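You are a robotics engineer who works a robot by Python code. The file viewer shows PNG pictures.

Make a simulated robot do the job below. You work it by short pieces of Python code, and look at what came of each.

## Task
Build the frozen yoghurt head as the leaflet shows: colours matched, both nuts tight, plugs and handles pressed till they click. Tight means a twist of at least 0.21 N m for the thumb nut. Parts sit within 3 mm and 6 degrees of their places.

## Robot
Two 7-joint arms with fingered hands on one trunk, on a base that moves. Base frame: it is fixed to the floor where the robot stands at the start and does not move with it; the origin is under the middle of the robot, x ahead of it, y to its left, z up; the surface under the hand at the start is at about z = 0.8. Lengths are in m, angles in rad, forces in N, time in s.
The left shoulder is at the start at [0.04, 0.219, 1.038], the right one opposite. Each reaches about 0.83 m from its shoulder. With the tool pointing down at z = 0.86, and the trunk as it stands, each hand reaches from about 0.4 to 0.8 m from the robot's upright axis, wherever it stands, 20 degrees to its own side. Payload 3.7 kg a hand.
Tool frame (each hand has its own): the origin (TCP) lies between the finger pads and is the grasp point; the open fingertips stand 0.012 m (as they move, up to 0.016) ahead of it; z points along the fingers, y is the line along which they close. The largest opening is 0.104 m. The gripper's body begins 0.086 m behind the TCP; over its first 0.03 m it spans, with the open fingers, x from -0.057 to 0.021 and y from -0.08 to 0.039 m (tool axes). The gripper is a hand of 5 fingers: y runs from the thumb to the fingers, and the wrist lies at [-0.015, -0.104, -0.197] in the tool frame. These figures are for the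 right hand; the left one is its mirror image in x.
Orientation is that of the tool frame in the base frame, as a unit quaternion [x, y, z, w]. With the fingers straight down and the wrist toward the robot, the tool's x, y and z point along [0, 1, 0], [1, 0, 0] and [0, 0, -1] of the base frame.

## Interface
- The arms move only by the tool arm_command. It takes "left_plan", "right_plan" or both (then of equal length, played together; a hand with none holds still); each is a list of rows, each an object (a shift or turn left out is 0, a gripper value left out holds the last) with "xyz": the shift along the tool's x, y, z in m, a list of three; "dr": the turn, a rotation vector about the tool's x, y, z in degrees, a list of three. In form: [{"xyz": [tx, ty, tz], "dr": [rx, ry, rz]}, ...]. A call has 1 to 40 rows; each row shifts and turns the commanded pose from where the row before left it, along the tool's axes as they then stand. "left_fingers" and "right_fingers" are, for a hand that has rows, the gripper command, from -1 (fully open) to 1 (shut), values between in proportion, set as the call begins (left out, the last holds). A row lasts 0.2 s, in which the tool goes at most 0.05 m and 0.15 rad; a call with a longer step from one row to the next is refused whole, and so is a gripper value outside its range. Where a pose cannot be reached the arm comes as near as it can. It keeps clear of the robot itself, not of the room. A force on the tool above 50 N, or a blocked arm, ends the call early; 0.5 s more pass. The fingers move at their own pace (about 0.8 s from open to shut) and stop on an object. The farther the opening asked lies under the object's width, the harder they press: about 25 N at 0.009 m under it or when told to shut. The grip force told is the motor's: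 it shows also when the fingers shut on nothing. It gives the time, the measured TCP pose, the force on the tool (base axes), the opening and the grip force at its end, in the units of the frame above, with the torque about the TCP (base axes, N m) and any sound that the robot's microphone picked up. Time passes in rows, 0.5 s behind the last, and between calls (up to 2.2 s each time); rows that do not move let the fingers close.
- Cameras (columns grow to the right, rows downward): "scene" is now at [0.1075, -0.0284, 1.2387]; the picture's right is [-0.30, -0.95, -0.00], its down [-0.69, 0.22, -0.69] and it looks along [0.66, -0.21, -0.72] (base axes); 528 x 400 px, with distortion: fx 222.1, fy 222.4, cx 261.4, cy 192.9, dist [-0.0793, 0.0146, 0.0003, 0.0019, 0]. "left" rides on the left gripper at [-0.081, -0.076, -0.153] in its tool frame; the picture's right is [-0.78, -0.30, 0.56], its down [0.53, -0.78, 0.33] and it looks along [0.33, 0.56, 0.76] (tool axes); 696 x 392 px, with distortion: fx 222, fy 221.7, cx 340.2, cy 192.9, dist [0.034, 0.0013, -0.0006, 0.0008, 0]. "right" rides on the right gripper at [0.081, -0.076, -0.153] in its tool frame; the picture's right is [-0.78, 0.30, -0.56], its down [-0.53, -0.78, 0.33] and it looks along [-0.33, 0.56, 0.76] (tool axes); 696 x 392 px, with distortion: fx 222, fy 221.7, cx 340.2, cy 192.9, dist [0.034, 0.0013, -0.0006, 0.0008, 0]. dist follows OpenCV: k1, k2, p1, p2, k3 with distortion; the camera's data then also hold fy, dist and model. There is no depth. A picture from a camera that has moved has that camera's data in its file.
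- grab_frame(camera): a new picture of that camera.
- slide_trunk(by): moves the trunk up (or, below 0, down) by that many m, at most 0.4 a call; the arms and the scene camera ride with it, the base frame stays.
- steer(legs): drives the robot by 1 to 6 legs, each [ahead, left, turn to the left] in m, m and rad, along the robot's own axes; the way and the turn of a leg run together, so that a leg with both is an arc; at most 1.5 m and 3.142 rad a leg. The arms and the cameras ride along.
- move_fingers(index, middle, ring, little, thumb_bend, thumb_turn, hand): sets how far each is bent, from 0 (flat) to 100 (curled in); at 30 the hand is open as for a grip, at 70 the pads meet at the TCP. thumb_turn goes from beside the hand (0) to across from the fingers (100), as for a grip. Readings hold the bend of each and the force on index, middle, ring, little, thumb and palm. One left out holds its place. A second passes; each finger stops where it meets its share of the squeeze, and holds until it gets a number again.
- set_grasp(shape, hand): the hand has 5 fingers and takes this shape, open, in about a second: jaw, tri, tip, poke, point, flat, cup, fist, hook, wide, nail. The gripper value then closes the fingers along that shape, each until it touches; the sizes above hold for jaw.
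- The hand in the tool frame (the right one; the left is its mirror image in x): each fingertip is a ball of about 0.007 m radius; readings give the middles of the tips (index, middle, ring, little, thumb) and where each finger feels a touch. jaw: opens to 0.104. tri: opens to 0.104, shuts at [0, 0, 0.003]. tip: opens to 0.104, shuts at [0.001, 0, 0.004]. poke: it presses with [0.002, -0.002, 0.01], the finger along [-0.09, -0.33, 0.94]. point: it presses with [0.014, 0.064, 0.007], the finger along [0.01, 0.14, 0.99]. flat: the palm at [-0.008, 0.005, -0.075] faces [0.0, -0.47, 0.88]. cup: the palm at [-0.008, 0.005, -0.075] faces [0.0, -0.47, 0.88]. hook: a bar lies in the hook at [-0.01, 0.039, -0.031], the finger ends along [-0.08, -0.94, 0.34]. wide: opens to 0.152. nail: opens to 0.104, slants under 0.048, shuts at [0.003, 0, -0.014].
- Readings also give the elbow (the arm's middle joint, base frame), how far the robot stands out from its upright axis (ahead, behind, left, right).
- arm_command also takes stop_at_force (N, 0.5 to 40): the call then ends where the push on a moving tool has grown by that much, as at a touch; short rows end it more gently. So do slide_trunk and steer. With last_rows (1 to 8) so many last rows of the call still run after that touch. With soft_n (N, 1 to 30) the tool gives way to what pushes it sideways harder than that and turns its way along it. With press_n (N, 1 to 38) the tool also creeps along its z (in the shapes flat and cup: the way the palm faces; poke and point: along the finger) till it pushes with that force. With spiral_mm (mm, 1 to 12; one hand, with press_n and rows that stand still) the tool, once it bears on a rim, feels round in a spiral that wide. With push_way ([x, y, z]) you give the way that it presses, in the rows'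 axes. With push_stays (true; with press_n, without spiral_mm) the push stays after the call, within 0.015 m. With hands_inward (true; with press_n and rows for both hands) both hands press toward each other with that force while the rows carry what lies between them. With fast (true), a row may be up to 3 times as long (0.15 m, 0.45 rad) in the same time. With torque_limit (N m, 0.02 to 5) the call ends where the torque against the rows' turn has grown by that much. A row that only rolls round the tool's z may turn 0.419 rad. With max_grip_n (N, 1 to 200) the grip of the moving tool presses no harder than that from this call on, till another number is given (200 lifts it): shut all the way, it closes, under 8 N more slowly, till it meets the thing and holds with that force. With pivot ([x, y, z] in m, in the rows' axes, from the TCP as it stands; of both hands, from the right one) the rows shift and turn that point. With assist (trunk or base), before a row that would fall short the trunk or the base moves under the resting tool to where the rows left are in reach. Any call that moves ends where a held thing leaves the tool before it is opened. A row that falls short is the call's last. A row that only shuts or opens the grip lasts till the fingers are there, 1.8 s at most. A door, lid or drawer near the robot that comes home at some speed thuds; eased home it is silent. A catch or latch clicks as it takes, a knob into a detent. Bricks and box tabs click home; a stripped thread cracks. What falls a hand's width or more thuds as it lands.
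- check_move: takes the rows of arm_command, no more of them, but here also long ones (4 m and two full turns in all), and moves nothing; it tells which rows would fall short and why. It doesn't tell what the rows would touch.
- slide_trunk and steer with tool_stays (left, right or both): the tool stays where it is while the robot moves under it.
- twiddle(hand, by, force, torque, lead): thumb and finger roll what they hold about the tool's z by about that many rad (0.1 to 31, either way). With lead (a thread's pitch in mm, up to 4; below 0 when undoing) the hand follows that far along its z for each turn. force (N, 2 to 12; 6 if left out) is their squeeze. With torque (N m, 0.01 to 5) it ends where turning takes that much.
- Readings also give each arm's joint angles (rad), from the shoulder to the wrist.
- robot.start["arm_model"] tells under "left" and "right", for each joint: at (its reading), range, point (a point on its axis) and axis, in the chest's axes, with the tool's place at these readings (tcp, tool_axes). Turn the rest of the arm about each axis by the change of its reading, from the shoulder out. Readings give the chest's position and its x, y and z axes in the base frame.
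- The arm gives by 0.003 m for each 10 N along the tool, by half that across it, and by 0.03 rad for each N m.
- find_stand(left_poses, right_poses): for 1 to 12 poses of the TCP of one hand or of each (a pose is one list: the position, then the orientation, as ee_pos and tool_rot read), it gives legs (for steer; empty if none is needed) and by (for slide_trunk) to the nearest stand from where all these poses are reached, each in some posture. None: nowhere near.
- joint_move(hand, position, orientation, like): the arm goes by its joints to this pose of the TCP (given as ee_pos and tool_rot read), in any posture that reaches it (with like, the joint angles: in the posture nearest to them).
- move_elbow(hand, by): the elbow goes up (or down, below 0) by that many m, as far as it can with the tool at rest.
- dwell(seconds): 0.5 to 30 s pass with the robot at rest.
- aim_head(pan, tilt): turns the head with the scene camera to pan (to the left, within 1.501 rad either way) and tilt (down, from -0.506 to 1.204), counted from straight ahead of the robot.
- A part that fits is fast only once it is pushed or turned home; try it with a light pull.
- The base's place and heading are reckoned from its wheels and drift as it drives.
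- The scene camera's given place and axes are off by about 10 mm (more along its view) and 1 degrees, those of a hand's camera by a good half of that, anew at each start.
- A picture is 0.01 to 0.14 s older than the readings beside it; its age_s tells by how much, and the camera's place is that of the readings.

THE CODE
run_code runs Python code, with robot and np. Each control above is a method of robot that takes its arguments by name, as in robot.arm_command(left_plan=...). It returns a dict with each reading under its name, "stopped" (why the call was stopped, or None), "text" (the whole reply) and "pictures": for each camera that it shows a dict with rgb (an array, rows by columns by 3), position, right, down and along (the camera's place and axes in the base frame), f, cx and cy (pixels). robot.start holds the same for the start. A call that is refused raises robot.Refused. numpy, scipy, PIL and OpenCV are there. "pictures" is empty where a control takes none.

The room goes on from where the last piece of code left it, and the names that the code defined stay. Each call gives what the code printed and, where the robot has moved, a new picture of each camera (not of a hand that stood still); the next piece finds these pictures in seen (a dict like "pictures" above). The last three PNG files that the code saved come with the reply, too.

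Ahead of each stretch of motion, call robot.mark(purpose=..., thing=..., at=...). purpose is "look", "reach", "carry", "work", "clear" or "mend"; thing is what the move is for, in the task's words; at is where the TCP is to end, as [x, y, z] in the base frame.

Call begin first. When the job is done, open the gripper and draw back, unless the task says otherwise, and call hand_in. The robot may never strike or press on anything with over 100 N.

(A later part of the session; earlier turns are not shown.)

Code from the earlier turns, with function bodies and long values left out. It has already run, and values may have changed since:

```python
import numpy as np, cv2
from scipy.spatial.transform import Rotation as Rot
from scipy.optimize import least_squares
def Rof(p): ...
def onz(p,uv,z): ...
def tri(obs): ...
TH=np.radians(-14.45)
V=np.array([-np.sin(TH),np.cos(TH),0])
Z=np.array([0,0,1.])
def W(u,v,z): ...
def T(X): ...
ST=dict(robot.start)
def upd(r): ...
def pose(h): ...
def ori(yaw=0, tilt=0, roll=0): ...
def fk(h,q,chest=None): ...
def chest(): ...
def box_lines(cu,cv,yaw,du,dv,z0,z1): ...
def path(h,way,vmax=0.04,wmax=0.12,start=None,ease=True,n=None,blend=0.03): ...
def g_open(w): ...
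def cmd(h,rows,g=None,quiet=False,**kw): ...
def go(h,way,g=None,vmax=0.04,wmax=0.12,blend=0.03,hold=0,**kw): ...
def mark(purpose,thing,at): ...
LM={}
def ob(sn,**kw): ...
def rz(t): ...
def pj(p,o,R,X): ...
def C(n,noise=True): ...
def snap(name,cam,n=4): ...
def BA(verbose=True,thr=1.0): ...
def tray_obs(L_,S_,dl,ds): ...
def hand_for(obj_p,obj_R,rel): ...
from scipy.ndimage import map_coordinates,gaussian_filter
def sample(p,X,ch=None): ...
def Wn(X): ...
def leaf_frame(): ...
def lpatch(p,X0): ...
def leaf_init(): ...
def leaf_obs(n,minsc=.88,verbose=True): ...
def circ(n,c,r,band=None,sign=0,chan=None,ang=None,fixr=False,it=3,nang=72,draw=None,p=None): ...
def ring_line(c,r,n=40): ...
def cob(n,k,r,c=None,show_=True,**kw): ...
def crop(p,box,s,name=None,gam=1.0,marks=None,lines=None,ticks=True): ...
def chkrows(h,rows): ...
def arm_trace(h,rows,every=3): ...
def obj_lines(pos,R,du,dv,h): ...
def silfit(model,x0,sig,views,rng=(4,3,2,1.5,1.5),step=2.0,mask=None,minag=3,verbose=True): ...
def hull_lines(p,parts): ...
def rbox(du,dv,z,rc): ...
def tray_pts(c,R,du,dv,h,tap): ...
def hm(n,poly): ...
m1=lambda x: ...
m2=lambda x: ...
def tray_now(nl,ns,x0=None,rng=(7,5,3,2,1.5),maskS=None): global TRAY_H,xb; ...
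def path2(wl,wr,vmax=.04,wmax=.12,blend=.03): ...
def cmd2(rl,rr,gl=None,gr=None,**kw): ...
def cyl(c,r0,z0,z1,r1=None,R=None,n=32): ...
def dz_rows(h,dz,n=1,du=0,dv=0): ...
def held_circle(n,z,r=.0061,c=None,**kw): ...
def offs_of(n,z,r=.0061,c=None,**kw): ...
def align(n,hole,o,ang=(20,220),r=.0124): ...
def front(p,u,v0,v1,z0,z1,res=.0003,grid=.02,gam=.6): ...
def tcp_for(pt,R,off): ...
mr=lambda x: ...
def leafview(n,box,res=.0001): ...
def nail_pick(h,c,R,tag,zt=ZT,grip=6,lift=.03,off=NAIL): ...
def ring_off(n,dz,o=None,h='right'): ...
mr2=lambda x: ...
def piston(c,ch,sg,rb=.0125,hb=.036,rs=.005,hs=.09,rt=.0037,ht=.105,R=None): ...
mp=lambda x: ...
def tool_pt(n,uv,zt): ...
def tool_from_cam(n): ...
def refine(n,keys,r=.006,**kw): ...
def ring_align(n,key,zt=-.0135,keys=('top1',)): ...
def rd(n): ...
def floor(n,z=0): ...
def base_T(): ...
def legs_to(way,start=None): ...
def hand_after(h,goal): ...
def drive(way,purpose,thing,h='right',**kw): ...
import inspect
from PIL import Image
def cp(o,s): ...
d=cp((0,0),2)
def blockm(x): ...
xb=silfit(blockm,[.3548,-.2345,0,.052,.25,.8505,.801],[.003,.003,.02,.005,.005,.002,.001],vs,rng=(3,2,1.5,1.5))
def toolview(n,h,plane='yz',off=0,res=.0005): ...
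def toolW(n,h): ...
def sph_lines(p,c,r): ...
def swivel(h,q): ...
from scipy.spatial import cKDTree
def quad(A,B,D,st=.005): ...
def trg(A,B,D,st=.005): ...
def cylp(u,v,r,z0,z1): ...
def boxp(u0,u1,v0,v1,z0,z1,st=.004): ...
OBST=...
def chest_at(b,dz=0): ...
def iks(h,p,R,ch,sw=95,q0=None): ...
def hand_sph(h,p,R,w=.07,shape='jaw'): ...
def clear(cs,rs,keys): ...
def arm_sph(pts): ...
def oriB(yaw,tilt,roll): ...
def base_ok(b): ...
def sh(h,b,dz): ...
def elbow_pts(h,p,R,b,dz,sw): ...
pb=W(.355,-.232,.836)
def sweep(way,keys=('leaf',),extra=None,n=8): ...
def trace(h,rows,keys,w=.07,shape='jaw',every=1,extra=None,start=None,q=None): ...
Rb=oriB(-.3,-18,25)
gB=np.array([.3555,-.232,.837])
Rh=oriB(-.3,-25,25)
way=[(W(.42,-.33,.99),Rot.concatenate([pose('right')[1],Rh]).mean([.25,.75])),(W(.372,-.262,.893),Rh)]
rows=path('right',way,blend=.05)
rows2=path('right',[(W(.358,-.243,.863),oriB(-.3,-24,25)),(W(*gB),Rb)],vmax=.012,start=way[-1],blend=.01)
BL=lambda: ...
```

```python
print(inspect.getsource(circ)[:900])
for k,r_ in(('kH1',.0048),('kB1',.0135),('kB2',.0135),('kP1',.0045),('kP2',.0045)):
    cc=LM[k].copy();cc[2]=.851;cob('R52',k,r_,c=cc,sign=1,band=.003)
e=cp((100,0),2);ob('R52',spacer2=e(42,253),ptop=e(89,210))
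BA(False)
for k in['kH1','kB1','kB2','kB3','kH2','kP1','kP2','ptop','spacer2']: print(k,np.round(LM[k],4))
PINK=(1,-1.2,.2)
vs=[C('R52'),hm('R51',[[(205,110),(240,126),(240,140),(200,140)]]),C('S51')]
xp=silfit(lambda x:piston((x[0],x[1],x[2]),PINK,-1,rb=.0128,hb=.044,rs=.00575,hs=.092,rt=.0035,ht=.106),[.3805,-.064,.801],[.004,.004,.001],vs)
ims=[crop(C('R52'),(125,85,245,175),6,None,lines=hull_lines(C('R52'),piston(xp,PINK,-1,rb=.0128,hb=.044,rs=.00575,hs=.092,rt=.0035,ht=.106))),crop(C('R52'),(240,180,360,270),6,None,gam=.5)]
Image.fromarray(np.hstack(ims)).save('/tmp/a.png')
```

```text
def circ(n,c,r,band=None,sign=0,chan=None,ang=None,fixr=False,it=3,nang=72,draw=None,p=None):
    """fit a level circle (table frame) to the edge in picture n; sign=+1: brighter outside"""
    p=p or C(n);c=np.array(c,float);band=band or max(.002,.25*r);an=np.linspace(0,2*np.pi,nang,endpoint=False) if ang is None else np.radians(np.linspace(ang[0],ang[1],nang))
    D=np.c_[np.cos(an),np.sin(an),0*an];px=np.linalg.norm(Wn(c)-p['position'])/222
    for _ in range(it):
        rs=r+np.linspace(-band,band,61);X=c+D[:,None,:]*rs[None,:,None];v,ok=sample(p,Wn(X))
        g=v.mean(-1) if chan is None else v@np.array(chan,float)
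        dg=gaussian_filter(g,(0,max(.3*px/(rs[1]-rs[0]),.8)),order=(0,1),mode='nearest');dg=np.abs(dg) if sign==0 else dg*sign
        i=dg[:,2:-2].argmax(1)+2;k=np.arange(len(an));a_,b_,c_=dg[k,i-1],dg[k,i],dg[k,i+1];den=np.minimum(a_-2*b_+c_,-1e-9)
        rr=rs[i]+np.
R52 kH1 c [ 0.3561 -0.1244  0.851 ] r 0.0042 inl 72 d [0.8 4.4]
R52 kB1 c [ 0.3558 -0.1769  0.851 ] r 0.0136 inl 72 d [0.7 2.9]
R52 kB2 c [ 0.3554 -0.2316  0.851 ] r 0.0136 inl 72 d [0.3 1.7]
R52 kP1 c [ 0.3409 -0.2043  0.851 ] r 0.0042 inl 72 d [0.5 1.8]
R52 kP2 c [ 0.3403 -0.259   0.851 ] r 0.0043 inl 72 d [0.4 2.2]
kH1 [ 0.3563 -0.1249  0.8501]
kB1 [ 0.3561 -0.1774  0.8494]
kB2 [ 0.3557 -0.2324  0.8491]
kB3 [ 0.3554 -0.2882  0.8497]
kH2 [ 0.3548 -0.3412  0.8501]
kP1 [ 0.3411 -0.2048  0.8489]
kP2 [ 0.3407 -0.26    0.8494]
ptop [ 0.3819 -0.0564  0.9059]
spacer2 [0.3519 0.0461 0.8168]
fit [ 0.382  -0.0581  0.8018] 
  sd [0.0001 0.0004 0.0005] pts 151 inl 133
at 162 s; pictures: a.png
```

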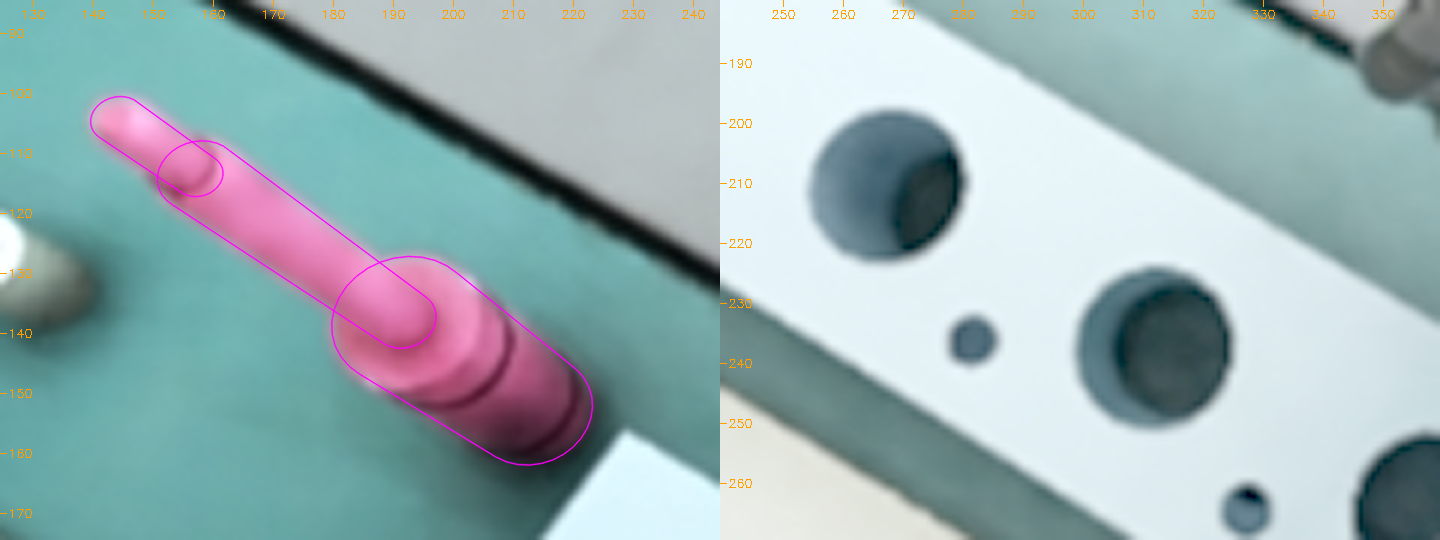

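```python
LM['pink']=np.array([.382,-.0575,.801])
gB=np.array([.3562,-.2305,.8365])
r=go('right',[(W(.359,-.242,.863),oriB(-.3,-24,25)),(W(*gB),Rb)],vmax=.01,blend=.01,stop_at_force=4)
snap('R53','right');snap('S53','scene');snap('L53','left')
print(r.get('right_touch'))
ims=[crop(C('S53'),(200,80,340,240),5,None,gam=.8),crop(C('L53'),(390,60,590,220),5,None,gam=.8)]
Image.fromarray(ims[0]).save('/tmp/a.png');Image.fromarray(ims[1]).save('/tmp/b.png')
```

```text
right T [ 0.3548 -0.2304  0.8382] F [0.8, -0.7, 0.6] M [-0.02, -0.01, -0.01] w 0.0846 gf 0.0 ff [0.0, 0.1, 0.0, 0.1, 0.0, 0.0]
stopped: None | time: 165.2 | right joints allow a turn about the tool's z of: [0.524, -2.967]
None
at 165 s; pictures: scene, right, a.png, b.png
```

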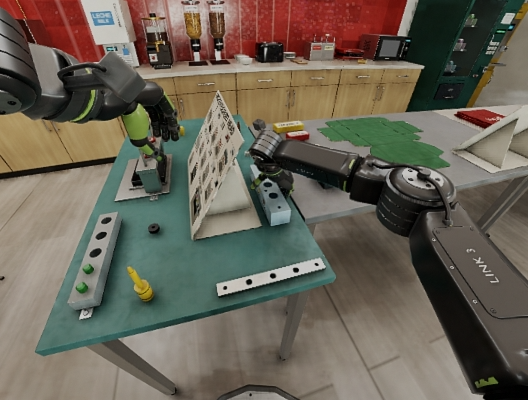

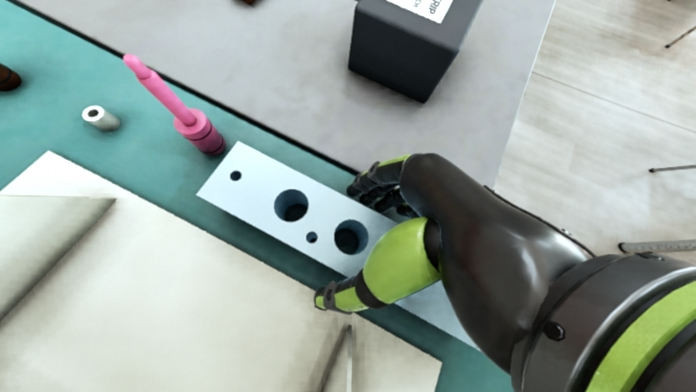

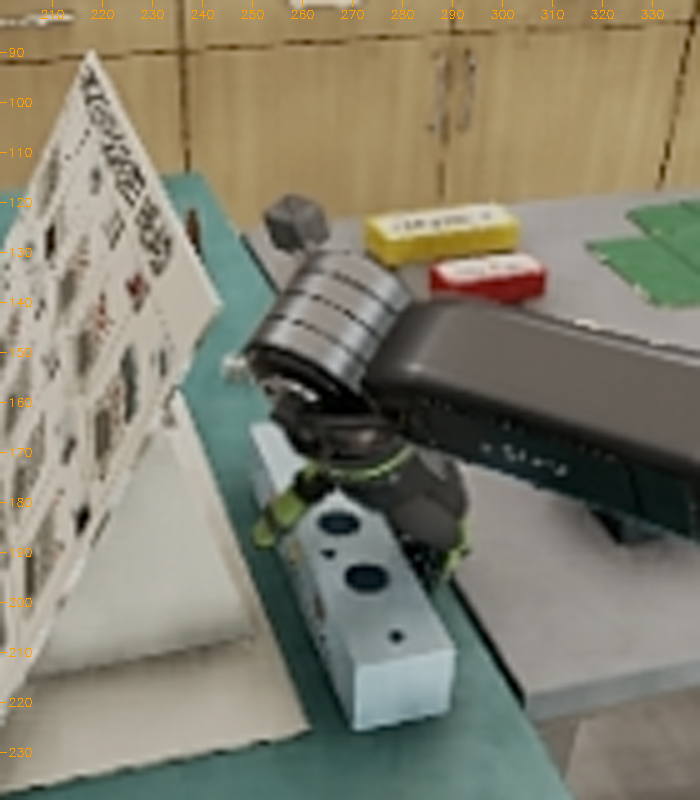

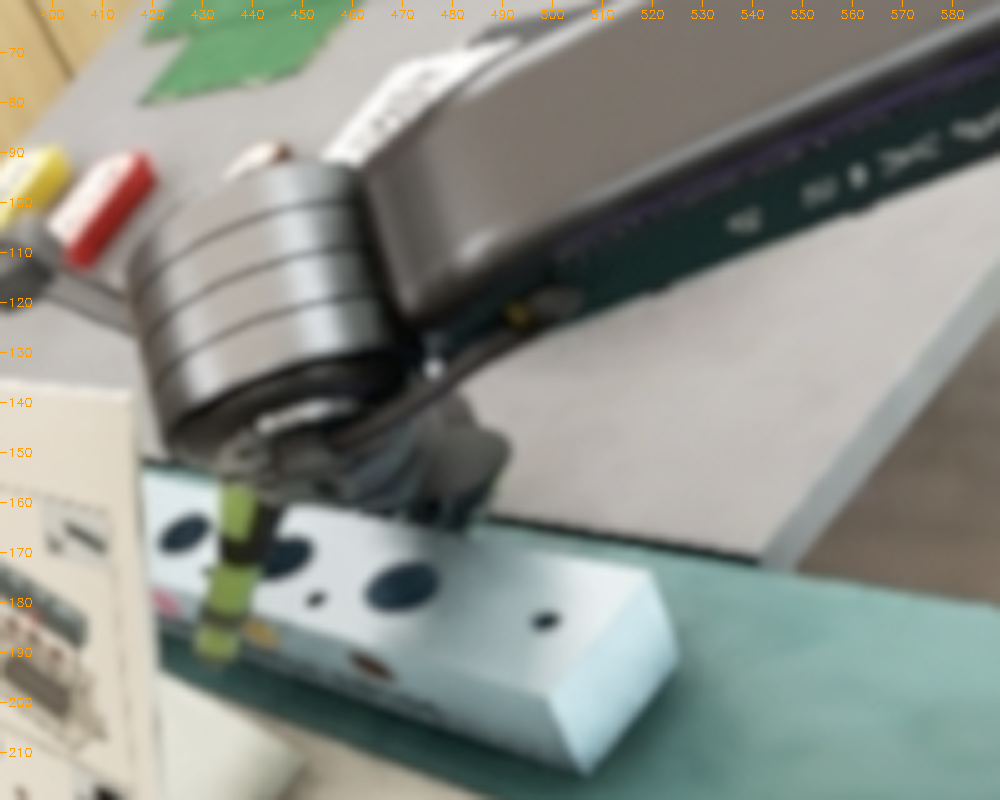

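```python
r=cmd('right',dz_rows('right',-.0022,1,du=.001)+[{}]*4,g=1.0)
print(ST['right_fingertips'],r.get('right_touch'),ST['right_bend'])
p,R=pose('right');print([np.round(T(p+R.apply(t)),4) for t in ST['right_fingertips']])
snap('R54','right');snap('S54','scene');snap('L54','left')
xb[:3]=[.3556,-.2325,-.006];xb[5]=.85;xb[6]=.801;xb[4]=.25;xb[3]=.056
ims=[crop(C('S54'),(230,140,310,240),8,None,gam=.8,lines=BL()),crop(C('L54'),(410,130,540,230),8,None,gam=.8,lines=BL())]
Image.fromarray(np.hstack(ims)).save('/tmp/a.png');crop(C('R54'),(150,100,500,392),3,'/tmp/b.png',lines=BL());
```

```text
right T [ 0.3573 -0.2302  0.8354] F [1.5, -0.9, 0.5] M [-0.02, -0.03, 0.05] w 0.0588 gf 13.3 ff [1.6, 0.1, 0.6, 1.2, 1.6, 0.0]
stopped: None | time: 166.7 | right joints allow a turn about the tool's z of: [0.524, -2.967]
[[0.0054, 0.0339, 0.0042], [-0.0112, 0.035, 0.0044], [-0.028, 0.0328, 0.0001], [-0.043, 0.0276, -0.0116], [-0.0006, -0.0384, 0.0032]] [[0.0055, 0.0291, 0.0062], None, [-0.0277, 0.0272, 0.001], [-0.0428, 0.0232, -0.0111], [0.0008, -0.0348, -0.0046]] [49.0, 48.0, 51.0, 56.0, 46.0, 99.0]
[array([ 0.3883, -0.2194,  0.8245]), array([ 0.3892, -0.2342,  0.817 ]), array([ 0.3883, -0.2514,  0.8143]), array([ 0.3869, -0.2704,  0.8195]), array([ 0.3198, -0.2342,  0.8432])]
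/tmp/b.png origin 150 100 scale 3
at 167 s; pictures: scene, right, a.png, b.png
```

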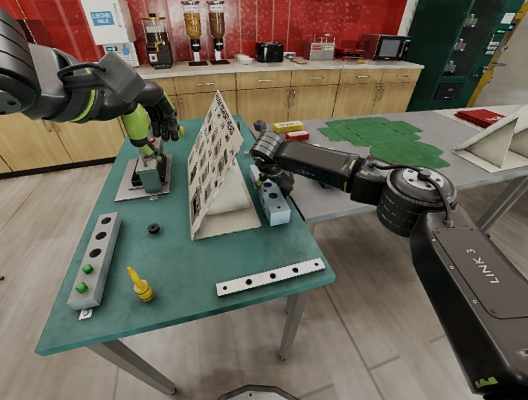

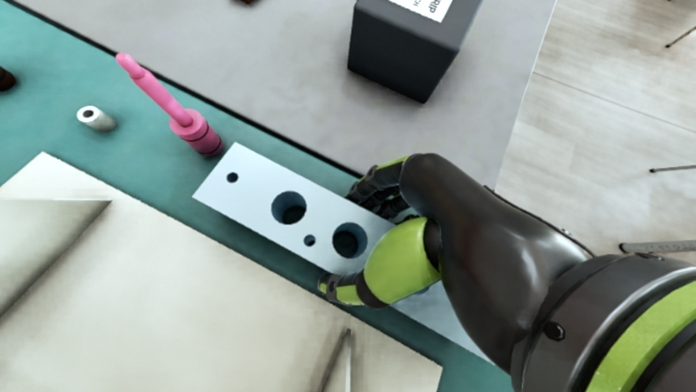

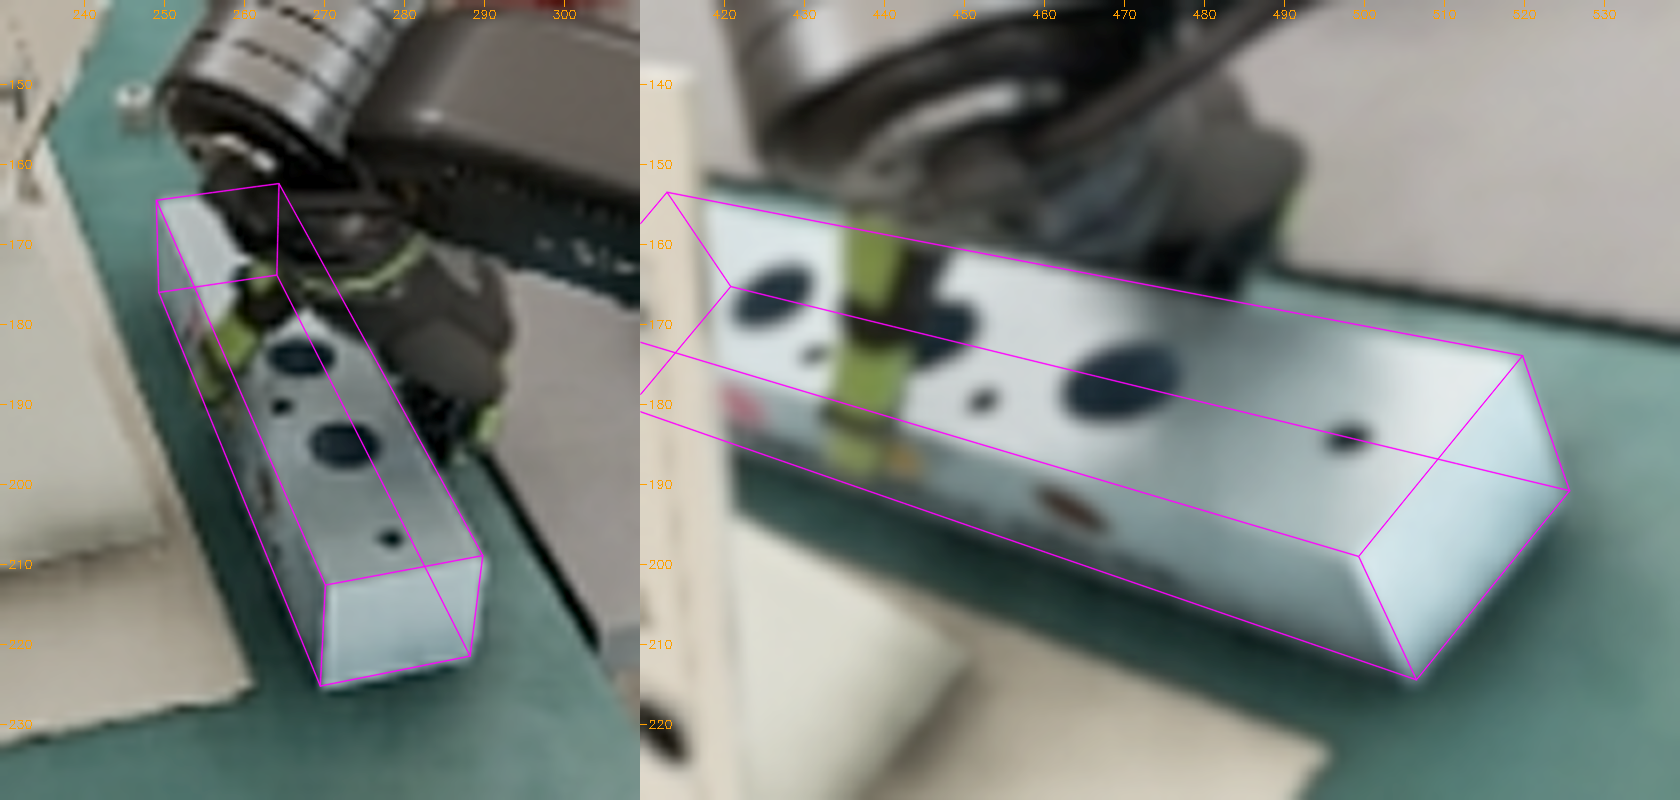

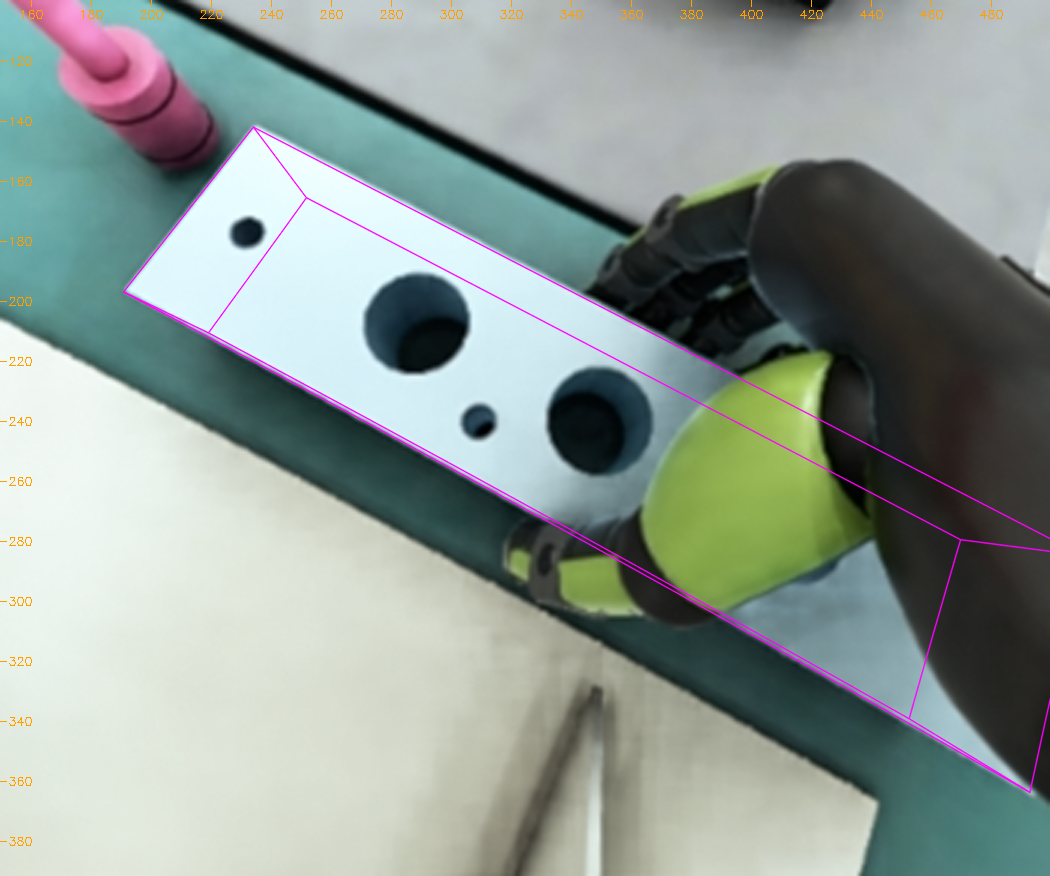

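```python
r=robot.grab_frame(camera='right');print(r['text'][:1500])
```

```text
taken
at 167 s; pictures: none, as the robot has not moved
```

```python
p,R=pose('right')
RELB0=(R.inv().apply(W(.3556,-.2325,.801)-p),R.inv()*Rot.from_euler('z',TH-.006))
mark('carry','head block',W(-.004,.003,.935))
r=cmd('right',[{}]+dz_rows('right',.012,3,du=.005,dv=-.002))
print(ST['right_fingertips'],r.get('right_touch'),ST['right_bend'])
snap('R55','right');snap('S55','scene');snap('L55','left')
def held(h,rel): p,R=pose(h);return p+R.apply(rel[0]),R*rel[1]
BLh=lambda rel:obj_lines(*held('right',rel),.056,.25,.049)
ims=[crop(C('S55'),(230,140,310,240),8,None,gam=.8,lines=BLh(RELB0)),crop(C('L55'),(410,130,540,230),8,None,gam=.8,lines=BLh(RELB0))]
Image.fromarray(np.hstack(ims)).save('/tmp/a.png');crop(C('R55'),(150,100,500,392),3,'/tmp/b.png',lines=BLh(RELB0));
```

```text
right T [ 0.3616 -0.2324  0.8446] F [0.4, -0.8, -8.3] M [0.03, -0.03, 0.01] w 0.0477 gf 24.9 ff [11.9, 6.9, 2.9, 0.9, 22.0, 0.0]
stopped: None | time: 168.0 | right joints allow a turn about the tool's z of: [0.524, -2.967]
[[0.0053, 0.0325, 0.0031], [-0.0113, 0.0317, 0.0033], [-0.0277, 0.0312, 0.0004], [-0.043, 0.0276, -0.0116], [0.0, -0.0341, 0.0029]] [[0.0052, 0.028, 0.0053], [-0.0106, 0.0271, 0.0052], [-0.0272, 0.0255, 0.0018], [-0.042, 0.0232, -0.0107], [0.0003, -0.0296, 0.0009]] [51.0, 51.0, 52.0, 56.0, 55.0, 100.0]
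/tmp/b.png origin 150 100 scale 3
at 168 s; pictures: scene, right, a.png, b.png
```

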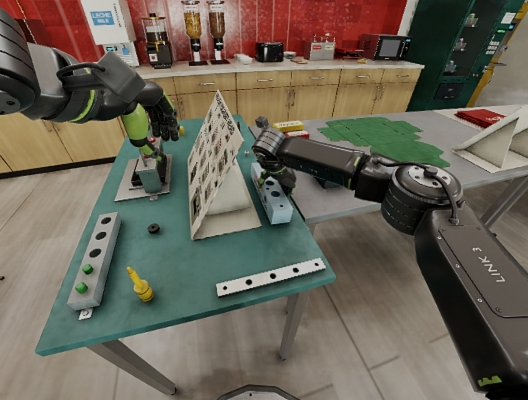

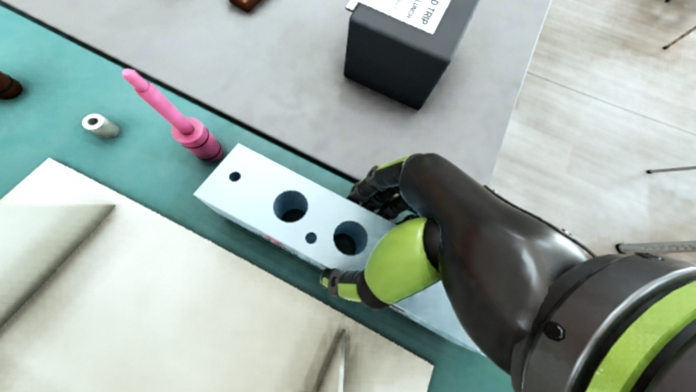

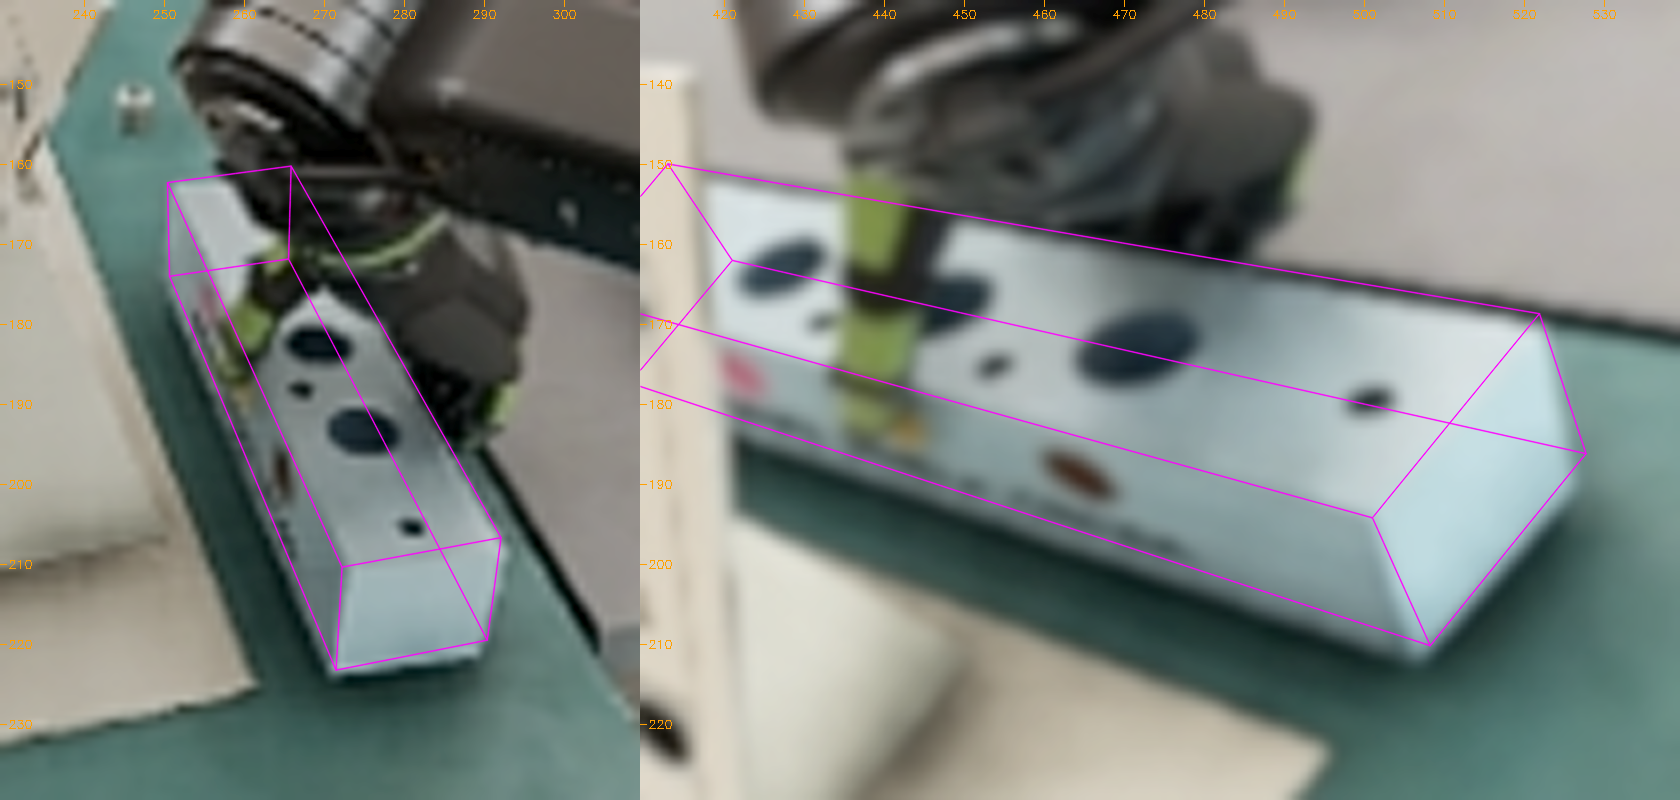

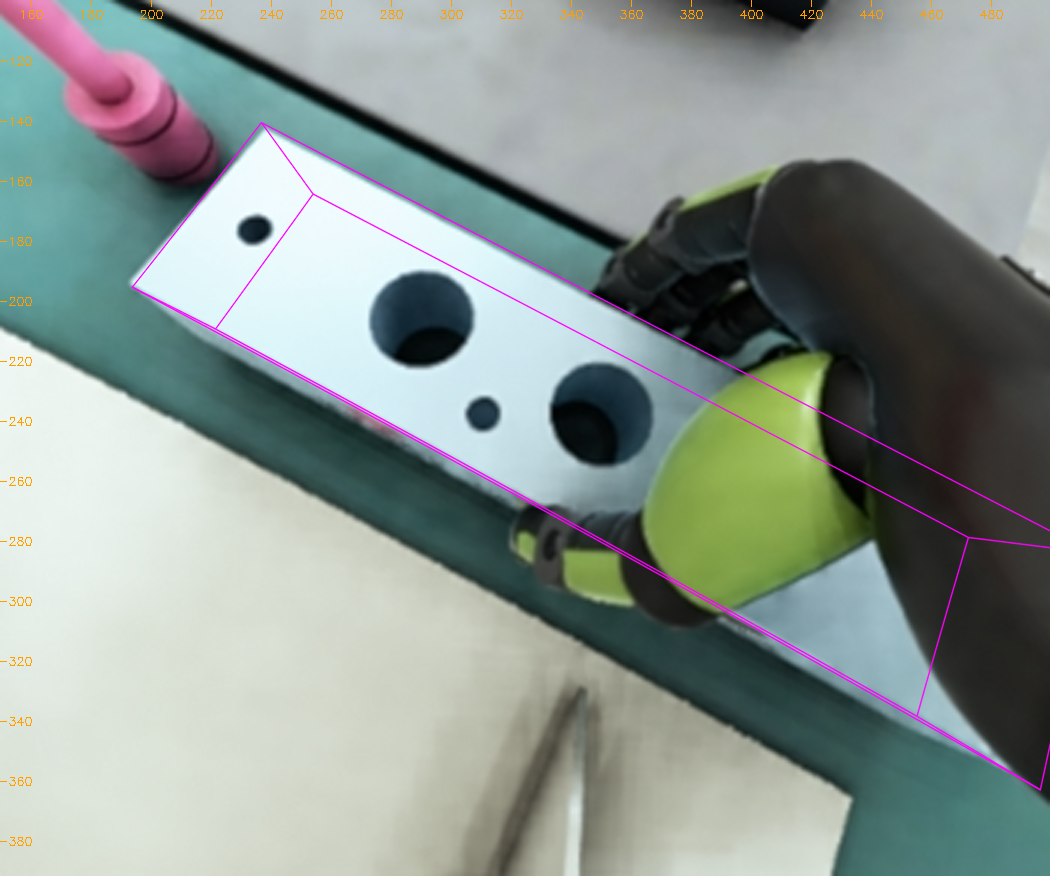

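```python
def e_box(du,dv,h,st=.004):
    E=[];hx=np.array([du/2,dv/2,h/2]);c0=np.array([0,0,h/2])
    for ax in range(3):
        i,j=[k for k in range(3) if k!=ax];n=max(3,int(2*hx[ax]/st))
        for si in(1,-1):
            for sj in(1,-1):
                P_=np.zeros((n,3));P_[:,ax]=np.linspace(-hx[ax]+.003,hx[ax]-.003,n);P_[:,i]=si*hx[i];P_[:,j]=sj*hx[j];t=np.eye(3)[ax]
                E.append((P_+c0,np.tile(t,(n,1)),[si*np.eye(3)[i],sj*np.eye(3)[j]]))
    return E
def e_hole(x,y,z,r,n=24):
    a_=np.linspace(0,2*np.pi,n,endpoint=False);return (np.c_[x+r*np.cos(a_),y+r*np.sin(a_),0*a_+z],np.c_[-np.sin(a_),np.cos(a_),0*a_],[Z])
BH=.049
EBLOCK=e_box(.056,.25,BH)+[e_hole(0,y,BH,.0137,32) for y in(-.055,0,.055)]+[e_hole(0,y,BH,.0043,16) for y in(-.108,.108)]+[e_hole(-.015,y,BH,.0043,16) for y in(-.0275,.0275)]
def edgefit(E,p0,R0,views,sig=(.004,.004,.004,.1,.1,.1),rng=(4,3,2,1.5,1.2),verbose=True,ming=3):
    x=np.zeros(6);sig=np.array(sig);cams=[(p,np.array(p['position']),Rof(p)) for p in views]
    def ps(x): return p0+x[:3],Rot.from_rotvec(x[3:])*R0
    for rg in rng:
        pp,RR=ps(x);M=[]
        for vi,(p,o,R) in enumerate(cams):
            g=p['rgb'].astype(float).mean(-1);H_,W_=g.shape;Ps=[];Ts=[]
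            for P_,t,ns in E:
                X=pp+RR.apply(P_);dd=o-X;dd/=np.linalg.norm(dd,axis=1)[:,None];cs=np.array([dd@RR.apply(n_) for n_ in ns])
                vis=(cs.max(0)>.12)&(np.abs(cs).min(0)>.10)&(-dd@p['along']>.3)
                Ps.append(P_[vis]);Ts.append(t[vis])
            Ps=np.concatenate(Ps);Ts=np.concatenate(Ts)
            if not len(Ps): continue
            q=pj(p,o,R,pp+RR.apply(Ps));d_=pj(p,o,R,pp+RR.apply(Ps+Ts*1e-4))-q;d_/=np.linalg.norm(d_,axis=1)[:,None];nn=np.c_[d_[:,1],-d_[:,0]]
            ok=(q[:,0]>5)&(q[:,0]<W_-6)&(q[:,1]>5)&(q[:,1]<H_-6);m=p.get('mask')
            if m is not None: ok&=~m[np.clip(q[:,1].round().astype(int),0,H_-1),np.clip(q[:,0].round().astype(int),0,W_-1)]
            Ps,q,nn=Ps[ok],q[ok],nn[ok]
            if not len(Ps): continue
            rs=np.arange(-rg-1,rg+1.01,.125);S=q[:,None,:]+nn[:,None,:]*rs[None,:,None]
            v=map_coordinates(g,[S[...,1],S[...,0]],order=3,mode='nearest');dg=np.abs(gaussian_filter(v,(0,3),order=(0,1),mode='nearest')*8)
            i=dg[:,8:-8].argmax(1)+8;b_=dg[np.arange(len(i)),i];gd=(i>8)&(i<len(rs)-9)&(b_>ming)
            M.append((vi,Ps[gd],q[gd]+nn[gd]*rs[i[gd],None],nn[gd],np.sqrt(np.minimum(b_[gd]/20,1))))
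        def f(x):
            pp,RR=ps(x);r=np.concatenate([w*((pj(cams[vi][0],cams[vi][1],cams[vi][2],pp+RR.apply(Ps))-q)*nn).sum(1)/.4 for vi,Ps,q,nn,w in M if len(Ps)])
            return np.r_[np.sign(r)*np.sqrt(np.log1p(r*r)),x/sig]
        s=least_squares(f,x,x_scale=sig);x=s.x
    pp,RR=ps(x);sd=np.sqrt(np.diag(np.linalg.inv(s.jac.T@s.jac)))
    if verbose: print('pos',np.round(T(pp),4),'rot(u,v,z) deg',np.round(np.degrees((Rot.from_euler('z',-TH)*RR).as_rotvec()),2),'sd',np.round(sd[:3]*1000,2),np.round(np.degrees(sd[3:]),2),'pts',len(s.fun)-6,'inl',int((np.abs(s.fun[:-6])<1).sum()))
    return pp,RR
def e_lines(E,pp,RR): return [pp+RR.apply(np.r_[P_,P_[:1]] if len(ns)==1 else P_) for P_,t,ns in E]
RMASK=[[(343,196),(372,160),(415,148),(445,152),(560,230),(695,260),(695,391),(500,391),(470,352),(438,295),(385,314),(345,307),(316,290),(318,264),(358,264),(366,240),(392,218)]]
pb_,Rb_=held('right',RELB0)
p1,R1=edgefit(EBLOCK,pb_+Z*0,Rot.from_rotvec(V*.1)*Rb_,[hm('R55',RMASK)],rng=(6,4,3,2,1.5,1.2))
p2,R2=edgefit(EBLOCK,p1,R1,[hm('R55',RMASK),hm('S55',[[(245,140),(300,140),(300,196),(284,196),(272,178),(262,184),(256,190),(254,178),(260,168)]]),hm('L55',[[(0,0),(420,100),(424,200),(0,391)],[(430,100),(500,100),(495,165),(450,165),(446,188),(432,188)]])])
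ims=[crop(C('S55'),(230,140,310,240),8,None,gam=.8,lines=e_lines(EBLOCK,p2,R2)),crop(C('L55'),(410,130,540,230),8,None,gam=.8,lines=e_lines(EBLOCK,p2,R2))]
Image.fromarray(np.hstack(ims)).save('/tmp/a.png');crop(C('R55'),(150,100,500,392),3,'/tmp/b.png',lines=e_lines(EBLOCK,p1,R1))
p,R=pose('right');print([np.round(R2.inv().apply(p+R.apply(t)-p2),4) for t in ST['right_fingertips']])
```

```text
pos [ 0.3557 -0.2336  0.8082] rot(u,v,z) deg [ 0.03  5.54 -0.23] sd [0.35 0.16 0.46] [0.19 0.37 0.07] pts 142 inl 142
pos [ 0.356  -0.2329  0.8066] rot(u,v,z) deg [0.78 5.83 0.12] sd [0.15 0.08 0.15] [0.09 0.19 0.04] pts 624 inl 467
/tmp/b.png origin 150 100 scale 3
[array([0.0325, 0.0109, 0.0317]), array([ 0.0323, -0.0042,  0.0249]), array([ 0.033 , -0.0204,  0.0209]), array([ 0.0326, -0.0395,  0.0261]), array([-0.0322, -0.0019,  0.0421])]
at 168 s; pictures: a.png, b.png
```

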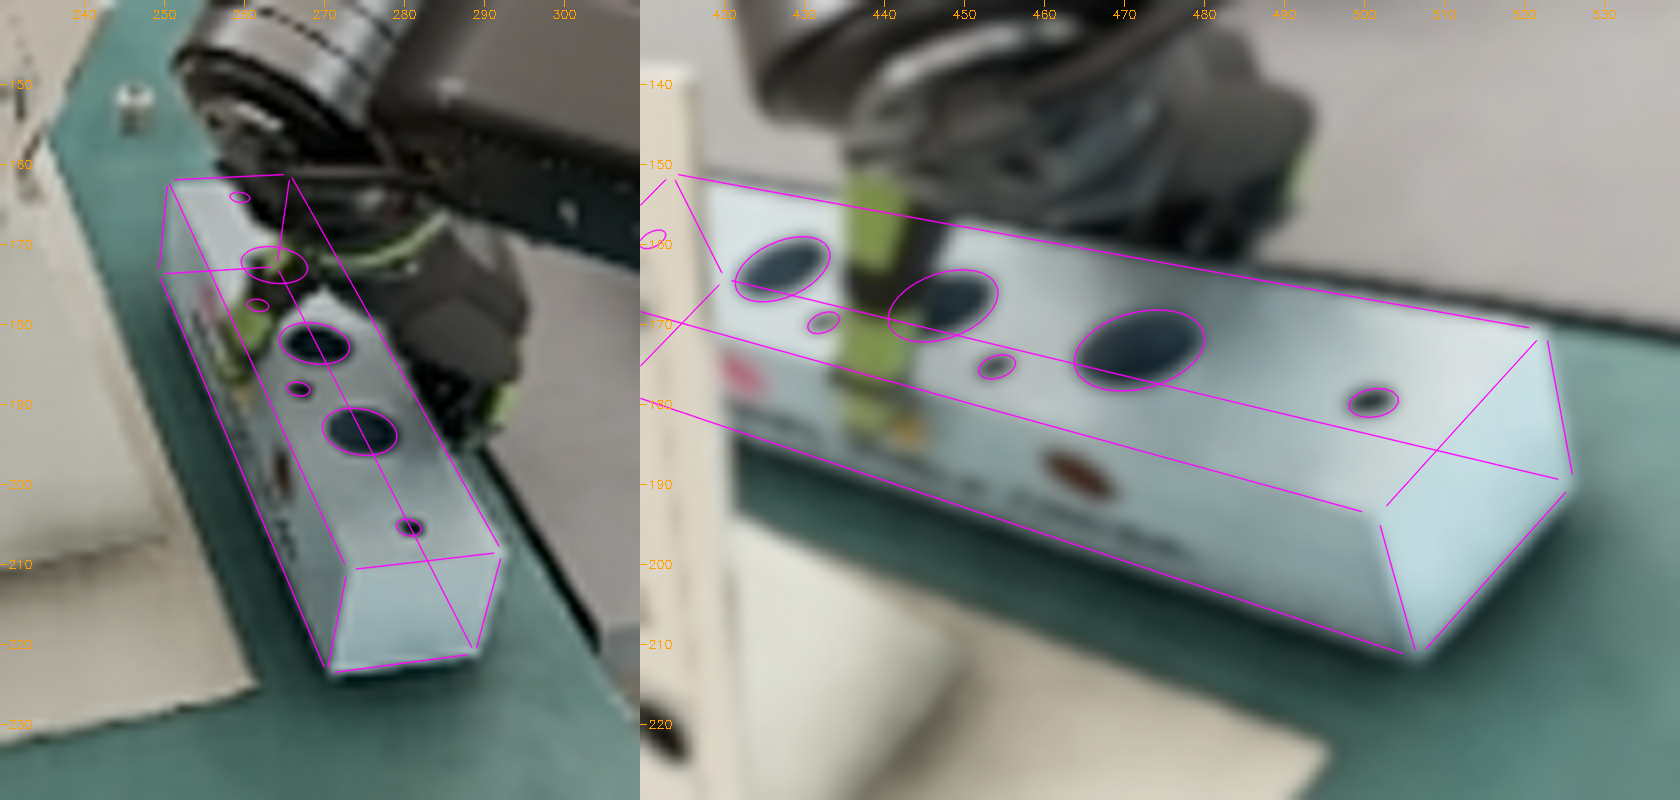

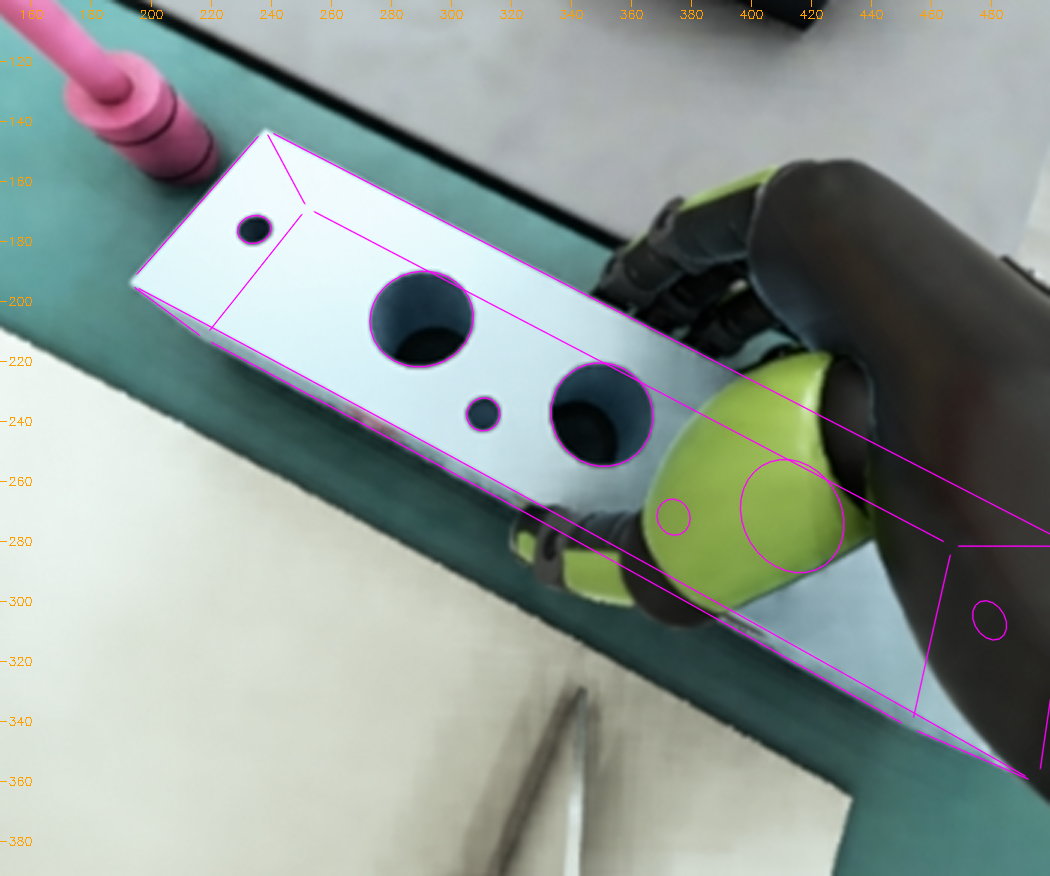

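```python
def relof(h,pp,RR): p,R=pose(h);return (R.inv().apply(pp-p),R.inv()*RR)
RELB=relof('right',p1,R1);RELB55=RELB
def blk_sph(rel):
    def f(p,R):
        pp,RR=p+R.apply(rel[0]),R*rel[1];P_=np.array([[x,y,z] for x in(-.028,.028) for y in np.linspace(-.125,.125,11) for z in(0,.049)]);return np.array([T(x) for x in pp+RR.apply(P_)]),np.zeros(len(P_))
    return f
def hand_blk(uvz,yaw,rel=None): return hand_for(W(*uvz),Rot.from_euler('z',TH+np.radians(yaw)),rel or RELB)
R0=pose('right')[1]
way=[(W(.388,-.25,.885),R0),hand_blk((.40,-.36,.96),12),hand_blk((.37,-.47,1.06),40)]
rows=path('right',way,vmax=.03,wmax=.09,blend=.03);trace('right',rows,['leaf'],w=.056,extra=blk_sph(RELB));print(chkrows('right',rows))
pl,Rl=pose('left');cl,rl_=hand_sph('left',pl,Rl,.03);cr,rr_=hand_sph('right',*way[-1],.056);cb,_=blk_sph(RELB)(*way[-1])
print('to left hand',(np.linalg.norm(cl[:,None]-np.r_[cr,cb][None],axis=2)-rl_[:,None]-np.r_[rr_,_][None]).min())
```

```text
0 [ 0.369 -0.237  0.856] [ 1.65  0.11 -1.68  1.09 -1.99  1.4  -0.79] e 0.000 {'leaf': (0.014, 0)}
1 [ 0.382 -0.248  0.877] [ 1.69  0.17 -1.66  1.16 -1.96  1.43 -0.8 ] e 0.000 {'leaf': (0.026, 0)}
2 [ 0.389 -0.264  0.899] [ 1.73  0.24 -1.65  1.26 -1.95  1.47 -0.8 ] e 0.000 {'leaf': (0.04, 0)}
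3 [ 0.392 -0.284  0.92 ] [ 1.77  0.3  -1.64  1.37 -1.94  1.51 -0.81] e 0.000 {'leaf': (0.056, 0)}
4 [ 0.395 -0.303  0.94 ] [ 1.81  0.35 -1.62  1.47 -1.92  1.54 -0.82] e 0.000 {'leaf': (0.075, 1)}
5 [ 0.397 -0.323  0.96 ] [ 1.86  0.4  -1.61  1.56 -1.89  1.57 -0.84] e 0.000 {'leaf': (0.087, 55)}
6 [ 0.4   -0.343  0.981] [ 1.9   0.45 -1.59  1.63 -1.86  1.6  -0.87] e 0.000 {'leaf': (0.088, 57)}
7 [ 0.399 -0.362  1.   ] [ 1.95  0.49 -1.57  1.7  -1.82  1.62 -0.9 ] e 0.000 {'leaf': (0.083, 59)}
8 [ 0.395 -0.382  1.018] [ 1.99  0.54 -1.56  1.76 -1.76  1.6  -0.96] e 0.000 {'leaf': (0.069, 60)}
9 [ 0.39  -0.401  1.036] [ 2.04  0.59 -1.55  1.81 -1.7   1.58 -1.03] e 0.000 {'leaf': (0.049, 60)}
10 [ 0.385 -0.42   1.053] [ 2.1   0.63 -1.54  1.85 -1.63  1.57 -1.1 ] e 0.000 {'leaf': (0.032, 60)}
11 [ 0.379 -0.439  1.071] [ 2.15  0.66 -1.53  1.88 -1.56  1.55 -1.18] e 0.000 {'leaf': (0.027, 60)}
12 [ 0.374 -0.458  1.088] [ 2.21  0.69 -1.52  1.89 -1.48  1.53 -1.27] e 0.000 {'leaf': (0.026, 59)}
13 [ 0.371 -0.468  1.097] [ 2.24  0.71 -1.52  1.9  -1.44  1.52 -1.31] e 0.000 {'leaf': (0.037, 59)}
every row is in reach
right fingertips at the last pose, as now bent (base frame): [[0.704, -0.582, 1.091], [0.711, -0.596, 1.084], [0.718, -0.61, 1.081], [0.726, -0.627, 1.085], [0.65, -0.621, 1.102]]
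to left hand 0.12160491851612991
at 168 s; pictures: scene
```

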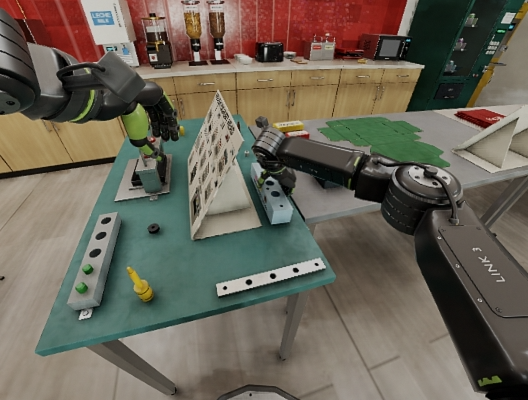

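```python
way=[(W(.386,-.25,.885),R0),hand_blk((.375,-.40,.97),10)]
r=go('right',way,vmax=.03,wmax=.09,blend=.03)
print(ST['right_fingertips'],ST['right_bend'])
snap('R56','right');snap('S56','scene');snap('L56','left')
p1,R1=edgefit(EBLOCK,*held('right',RELB),[hm('R56',RMASK)],rng=(5,3,2,1.5,1.2))
def reld(a_,b_): print('shift mm (block axes)',np.round(a_[1].inv().apply(b_[0]+b_[1].apply([0,0,.03])-a_[0]-a_[1].apply([0,0,.03]))*1000,1),'turn deg',np.round(np.degrees((a_[1].inv()*b_[1]).as_rotvec()),2))
RELB=relof('right',p1,R1);reld(RELB55,RELB);RELB56=RELB
p,R=pose('right');print([np.round(R1.inv().apply(p+R.apply(t)-p1),4) for t in ST['right_fingertips']])
crop(C('R56'),(150,100,500,392),3,'/tmp/b.png',lines=e_lines(EBLOCK,p1,R1));
```

```text
right T [ 0.3785 -0.3976  1.0086] F [0.7, 0.1, -7.1] M [0.0, -0.07, 0.01] w 0.0469 gf 24.7 ff [12.4, 7.2, 3.2, 1.2, 23.9, 0.1]
stopped: None | time: 170.5 | right joints allow a turn about the tool's z of: [4.538, -1.92]
[[0.0064, 0.0325, 0.0038], [-0.0113, 0.0317, 0.0033], [-0.0277, 0.0312, 0.0004], [-0.043, 0.0276, -0.0116], [0.0, -0.0341, 0.0029]] [51.0, 51.0, 52.0, 56.0, 55.0, 100.0]
pos [ 0.3758 -0.4001  0.9716] rot(u,v,z) deg [ 0.99  0.61 10.1 ] sd [0.38 0.18 0.44] [0.19 0.38 0.08] pts 142 inl 140
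shift mm (block axes) [-0.5 -1.3 -0.3] turn deg [1.19 0.35 0.42]
[array([0.0335, 0.0138, 0.0302]), array([ 0.0334, -0.0027,  0.0237]), array([ 0.0341, -0.0189,  0.0198]), array([ 0.0337, -0.038 ,  0.0251]), array([-0.0311, -0.0002,  0.0407])]
/tmp/b.png origin 150 100 scale 3
at 170 s; pictures: scene, right, b.png
```

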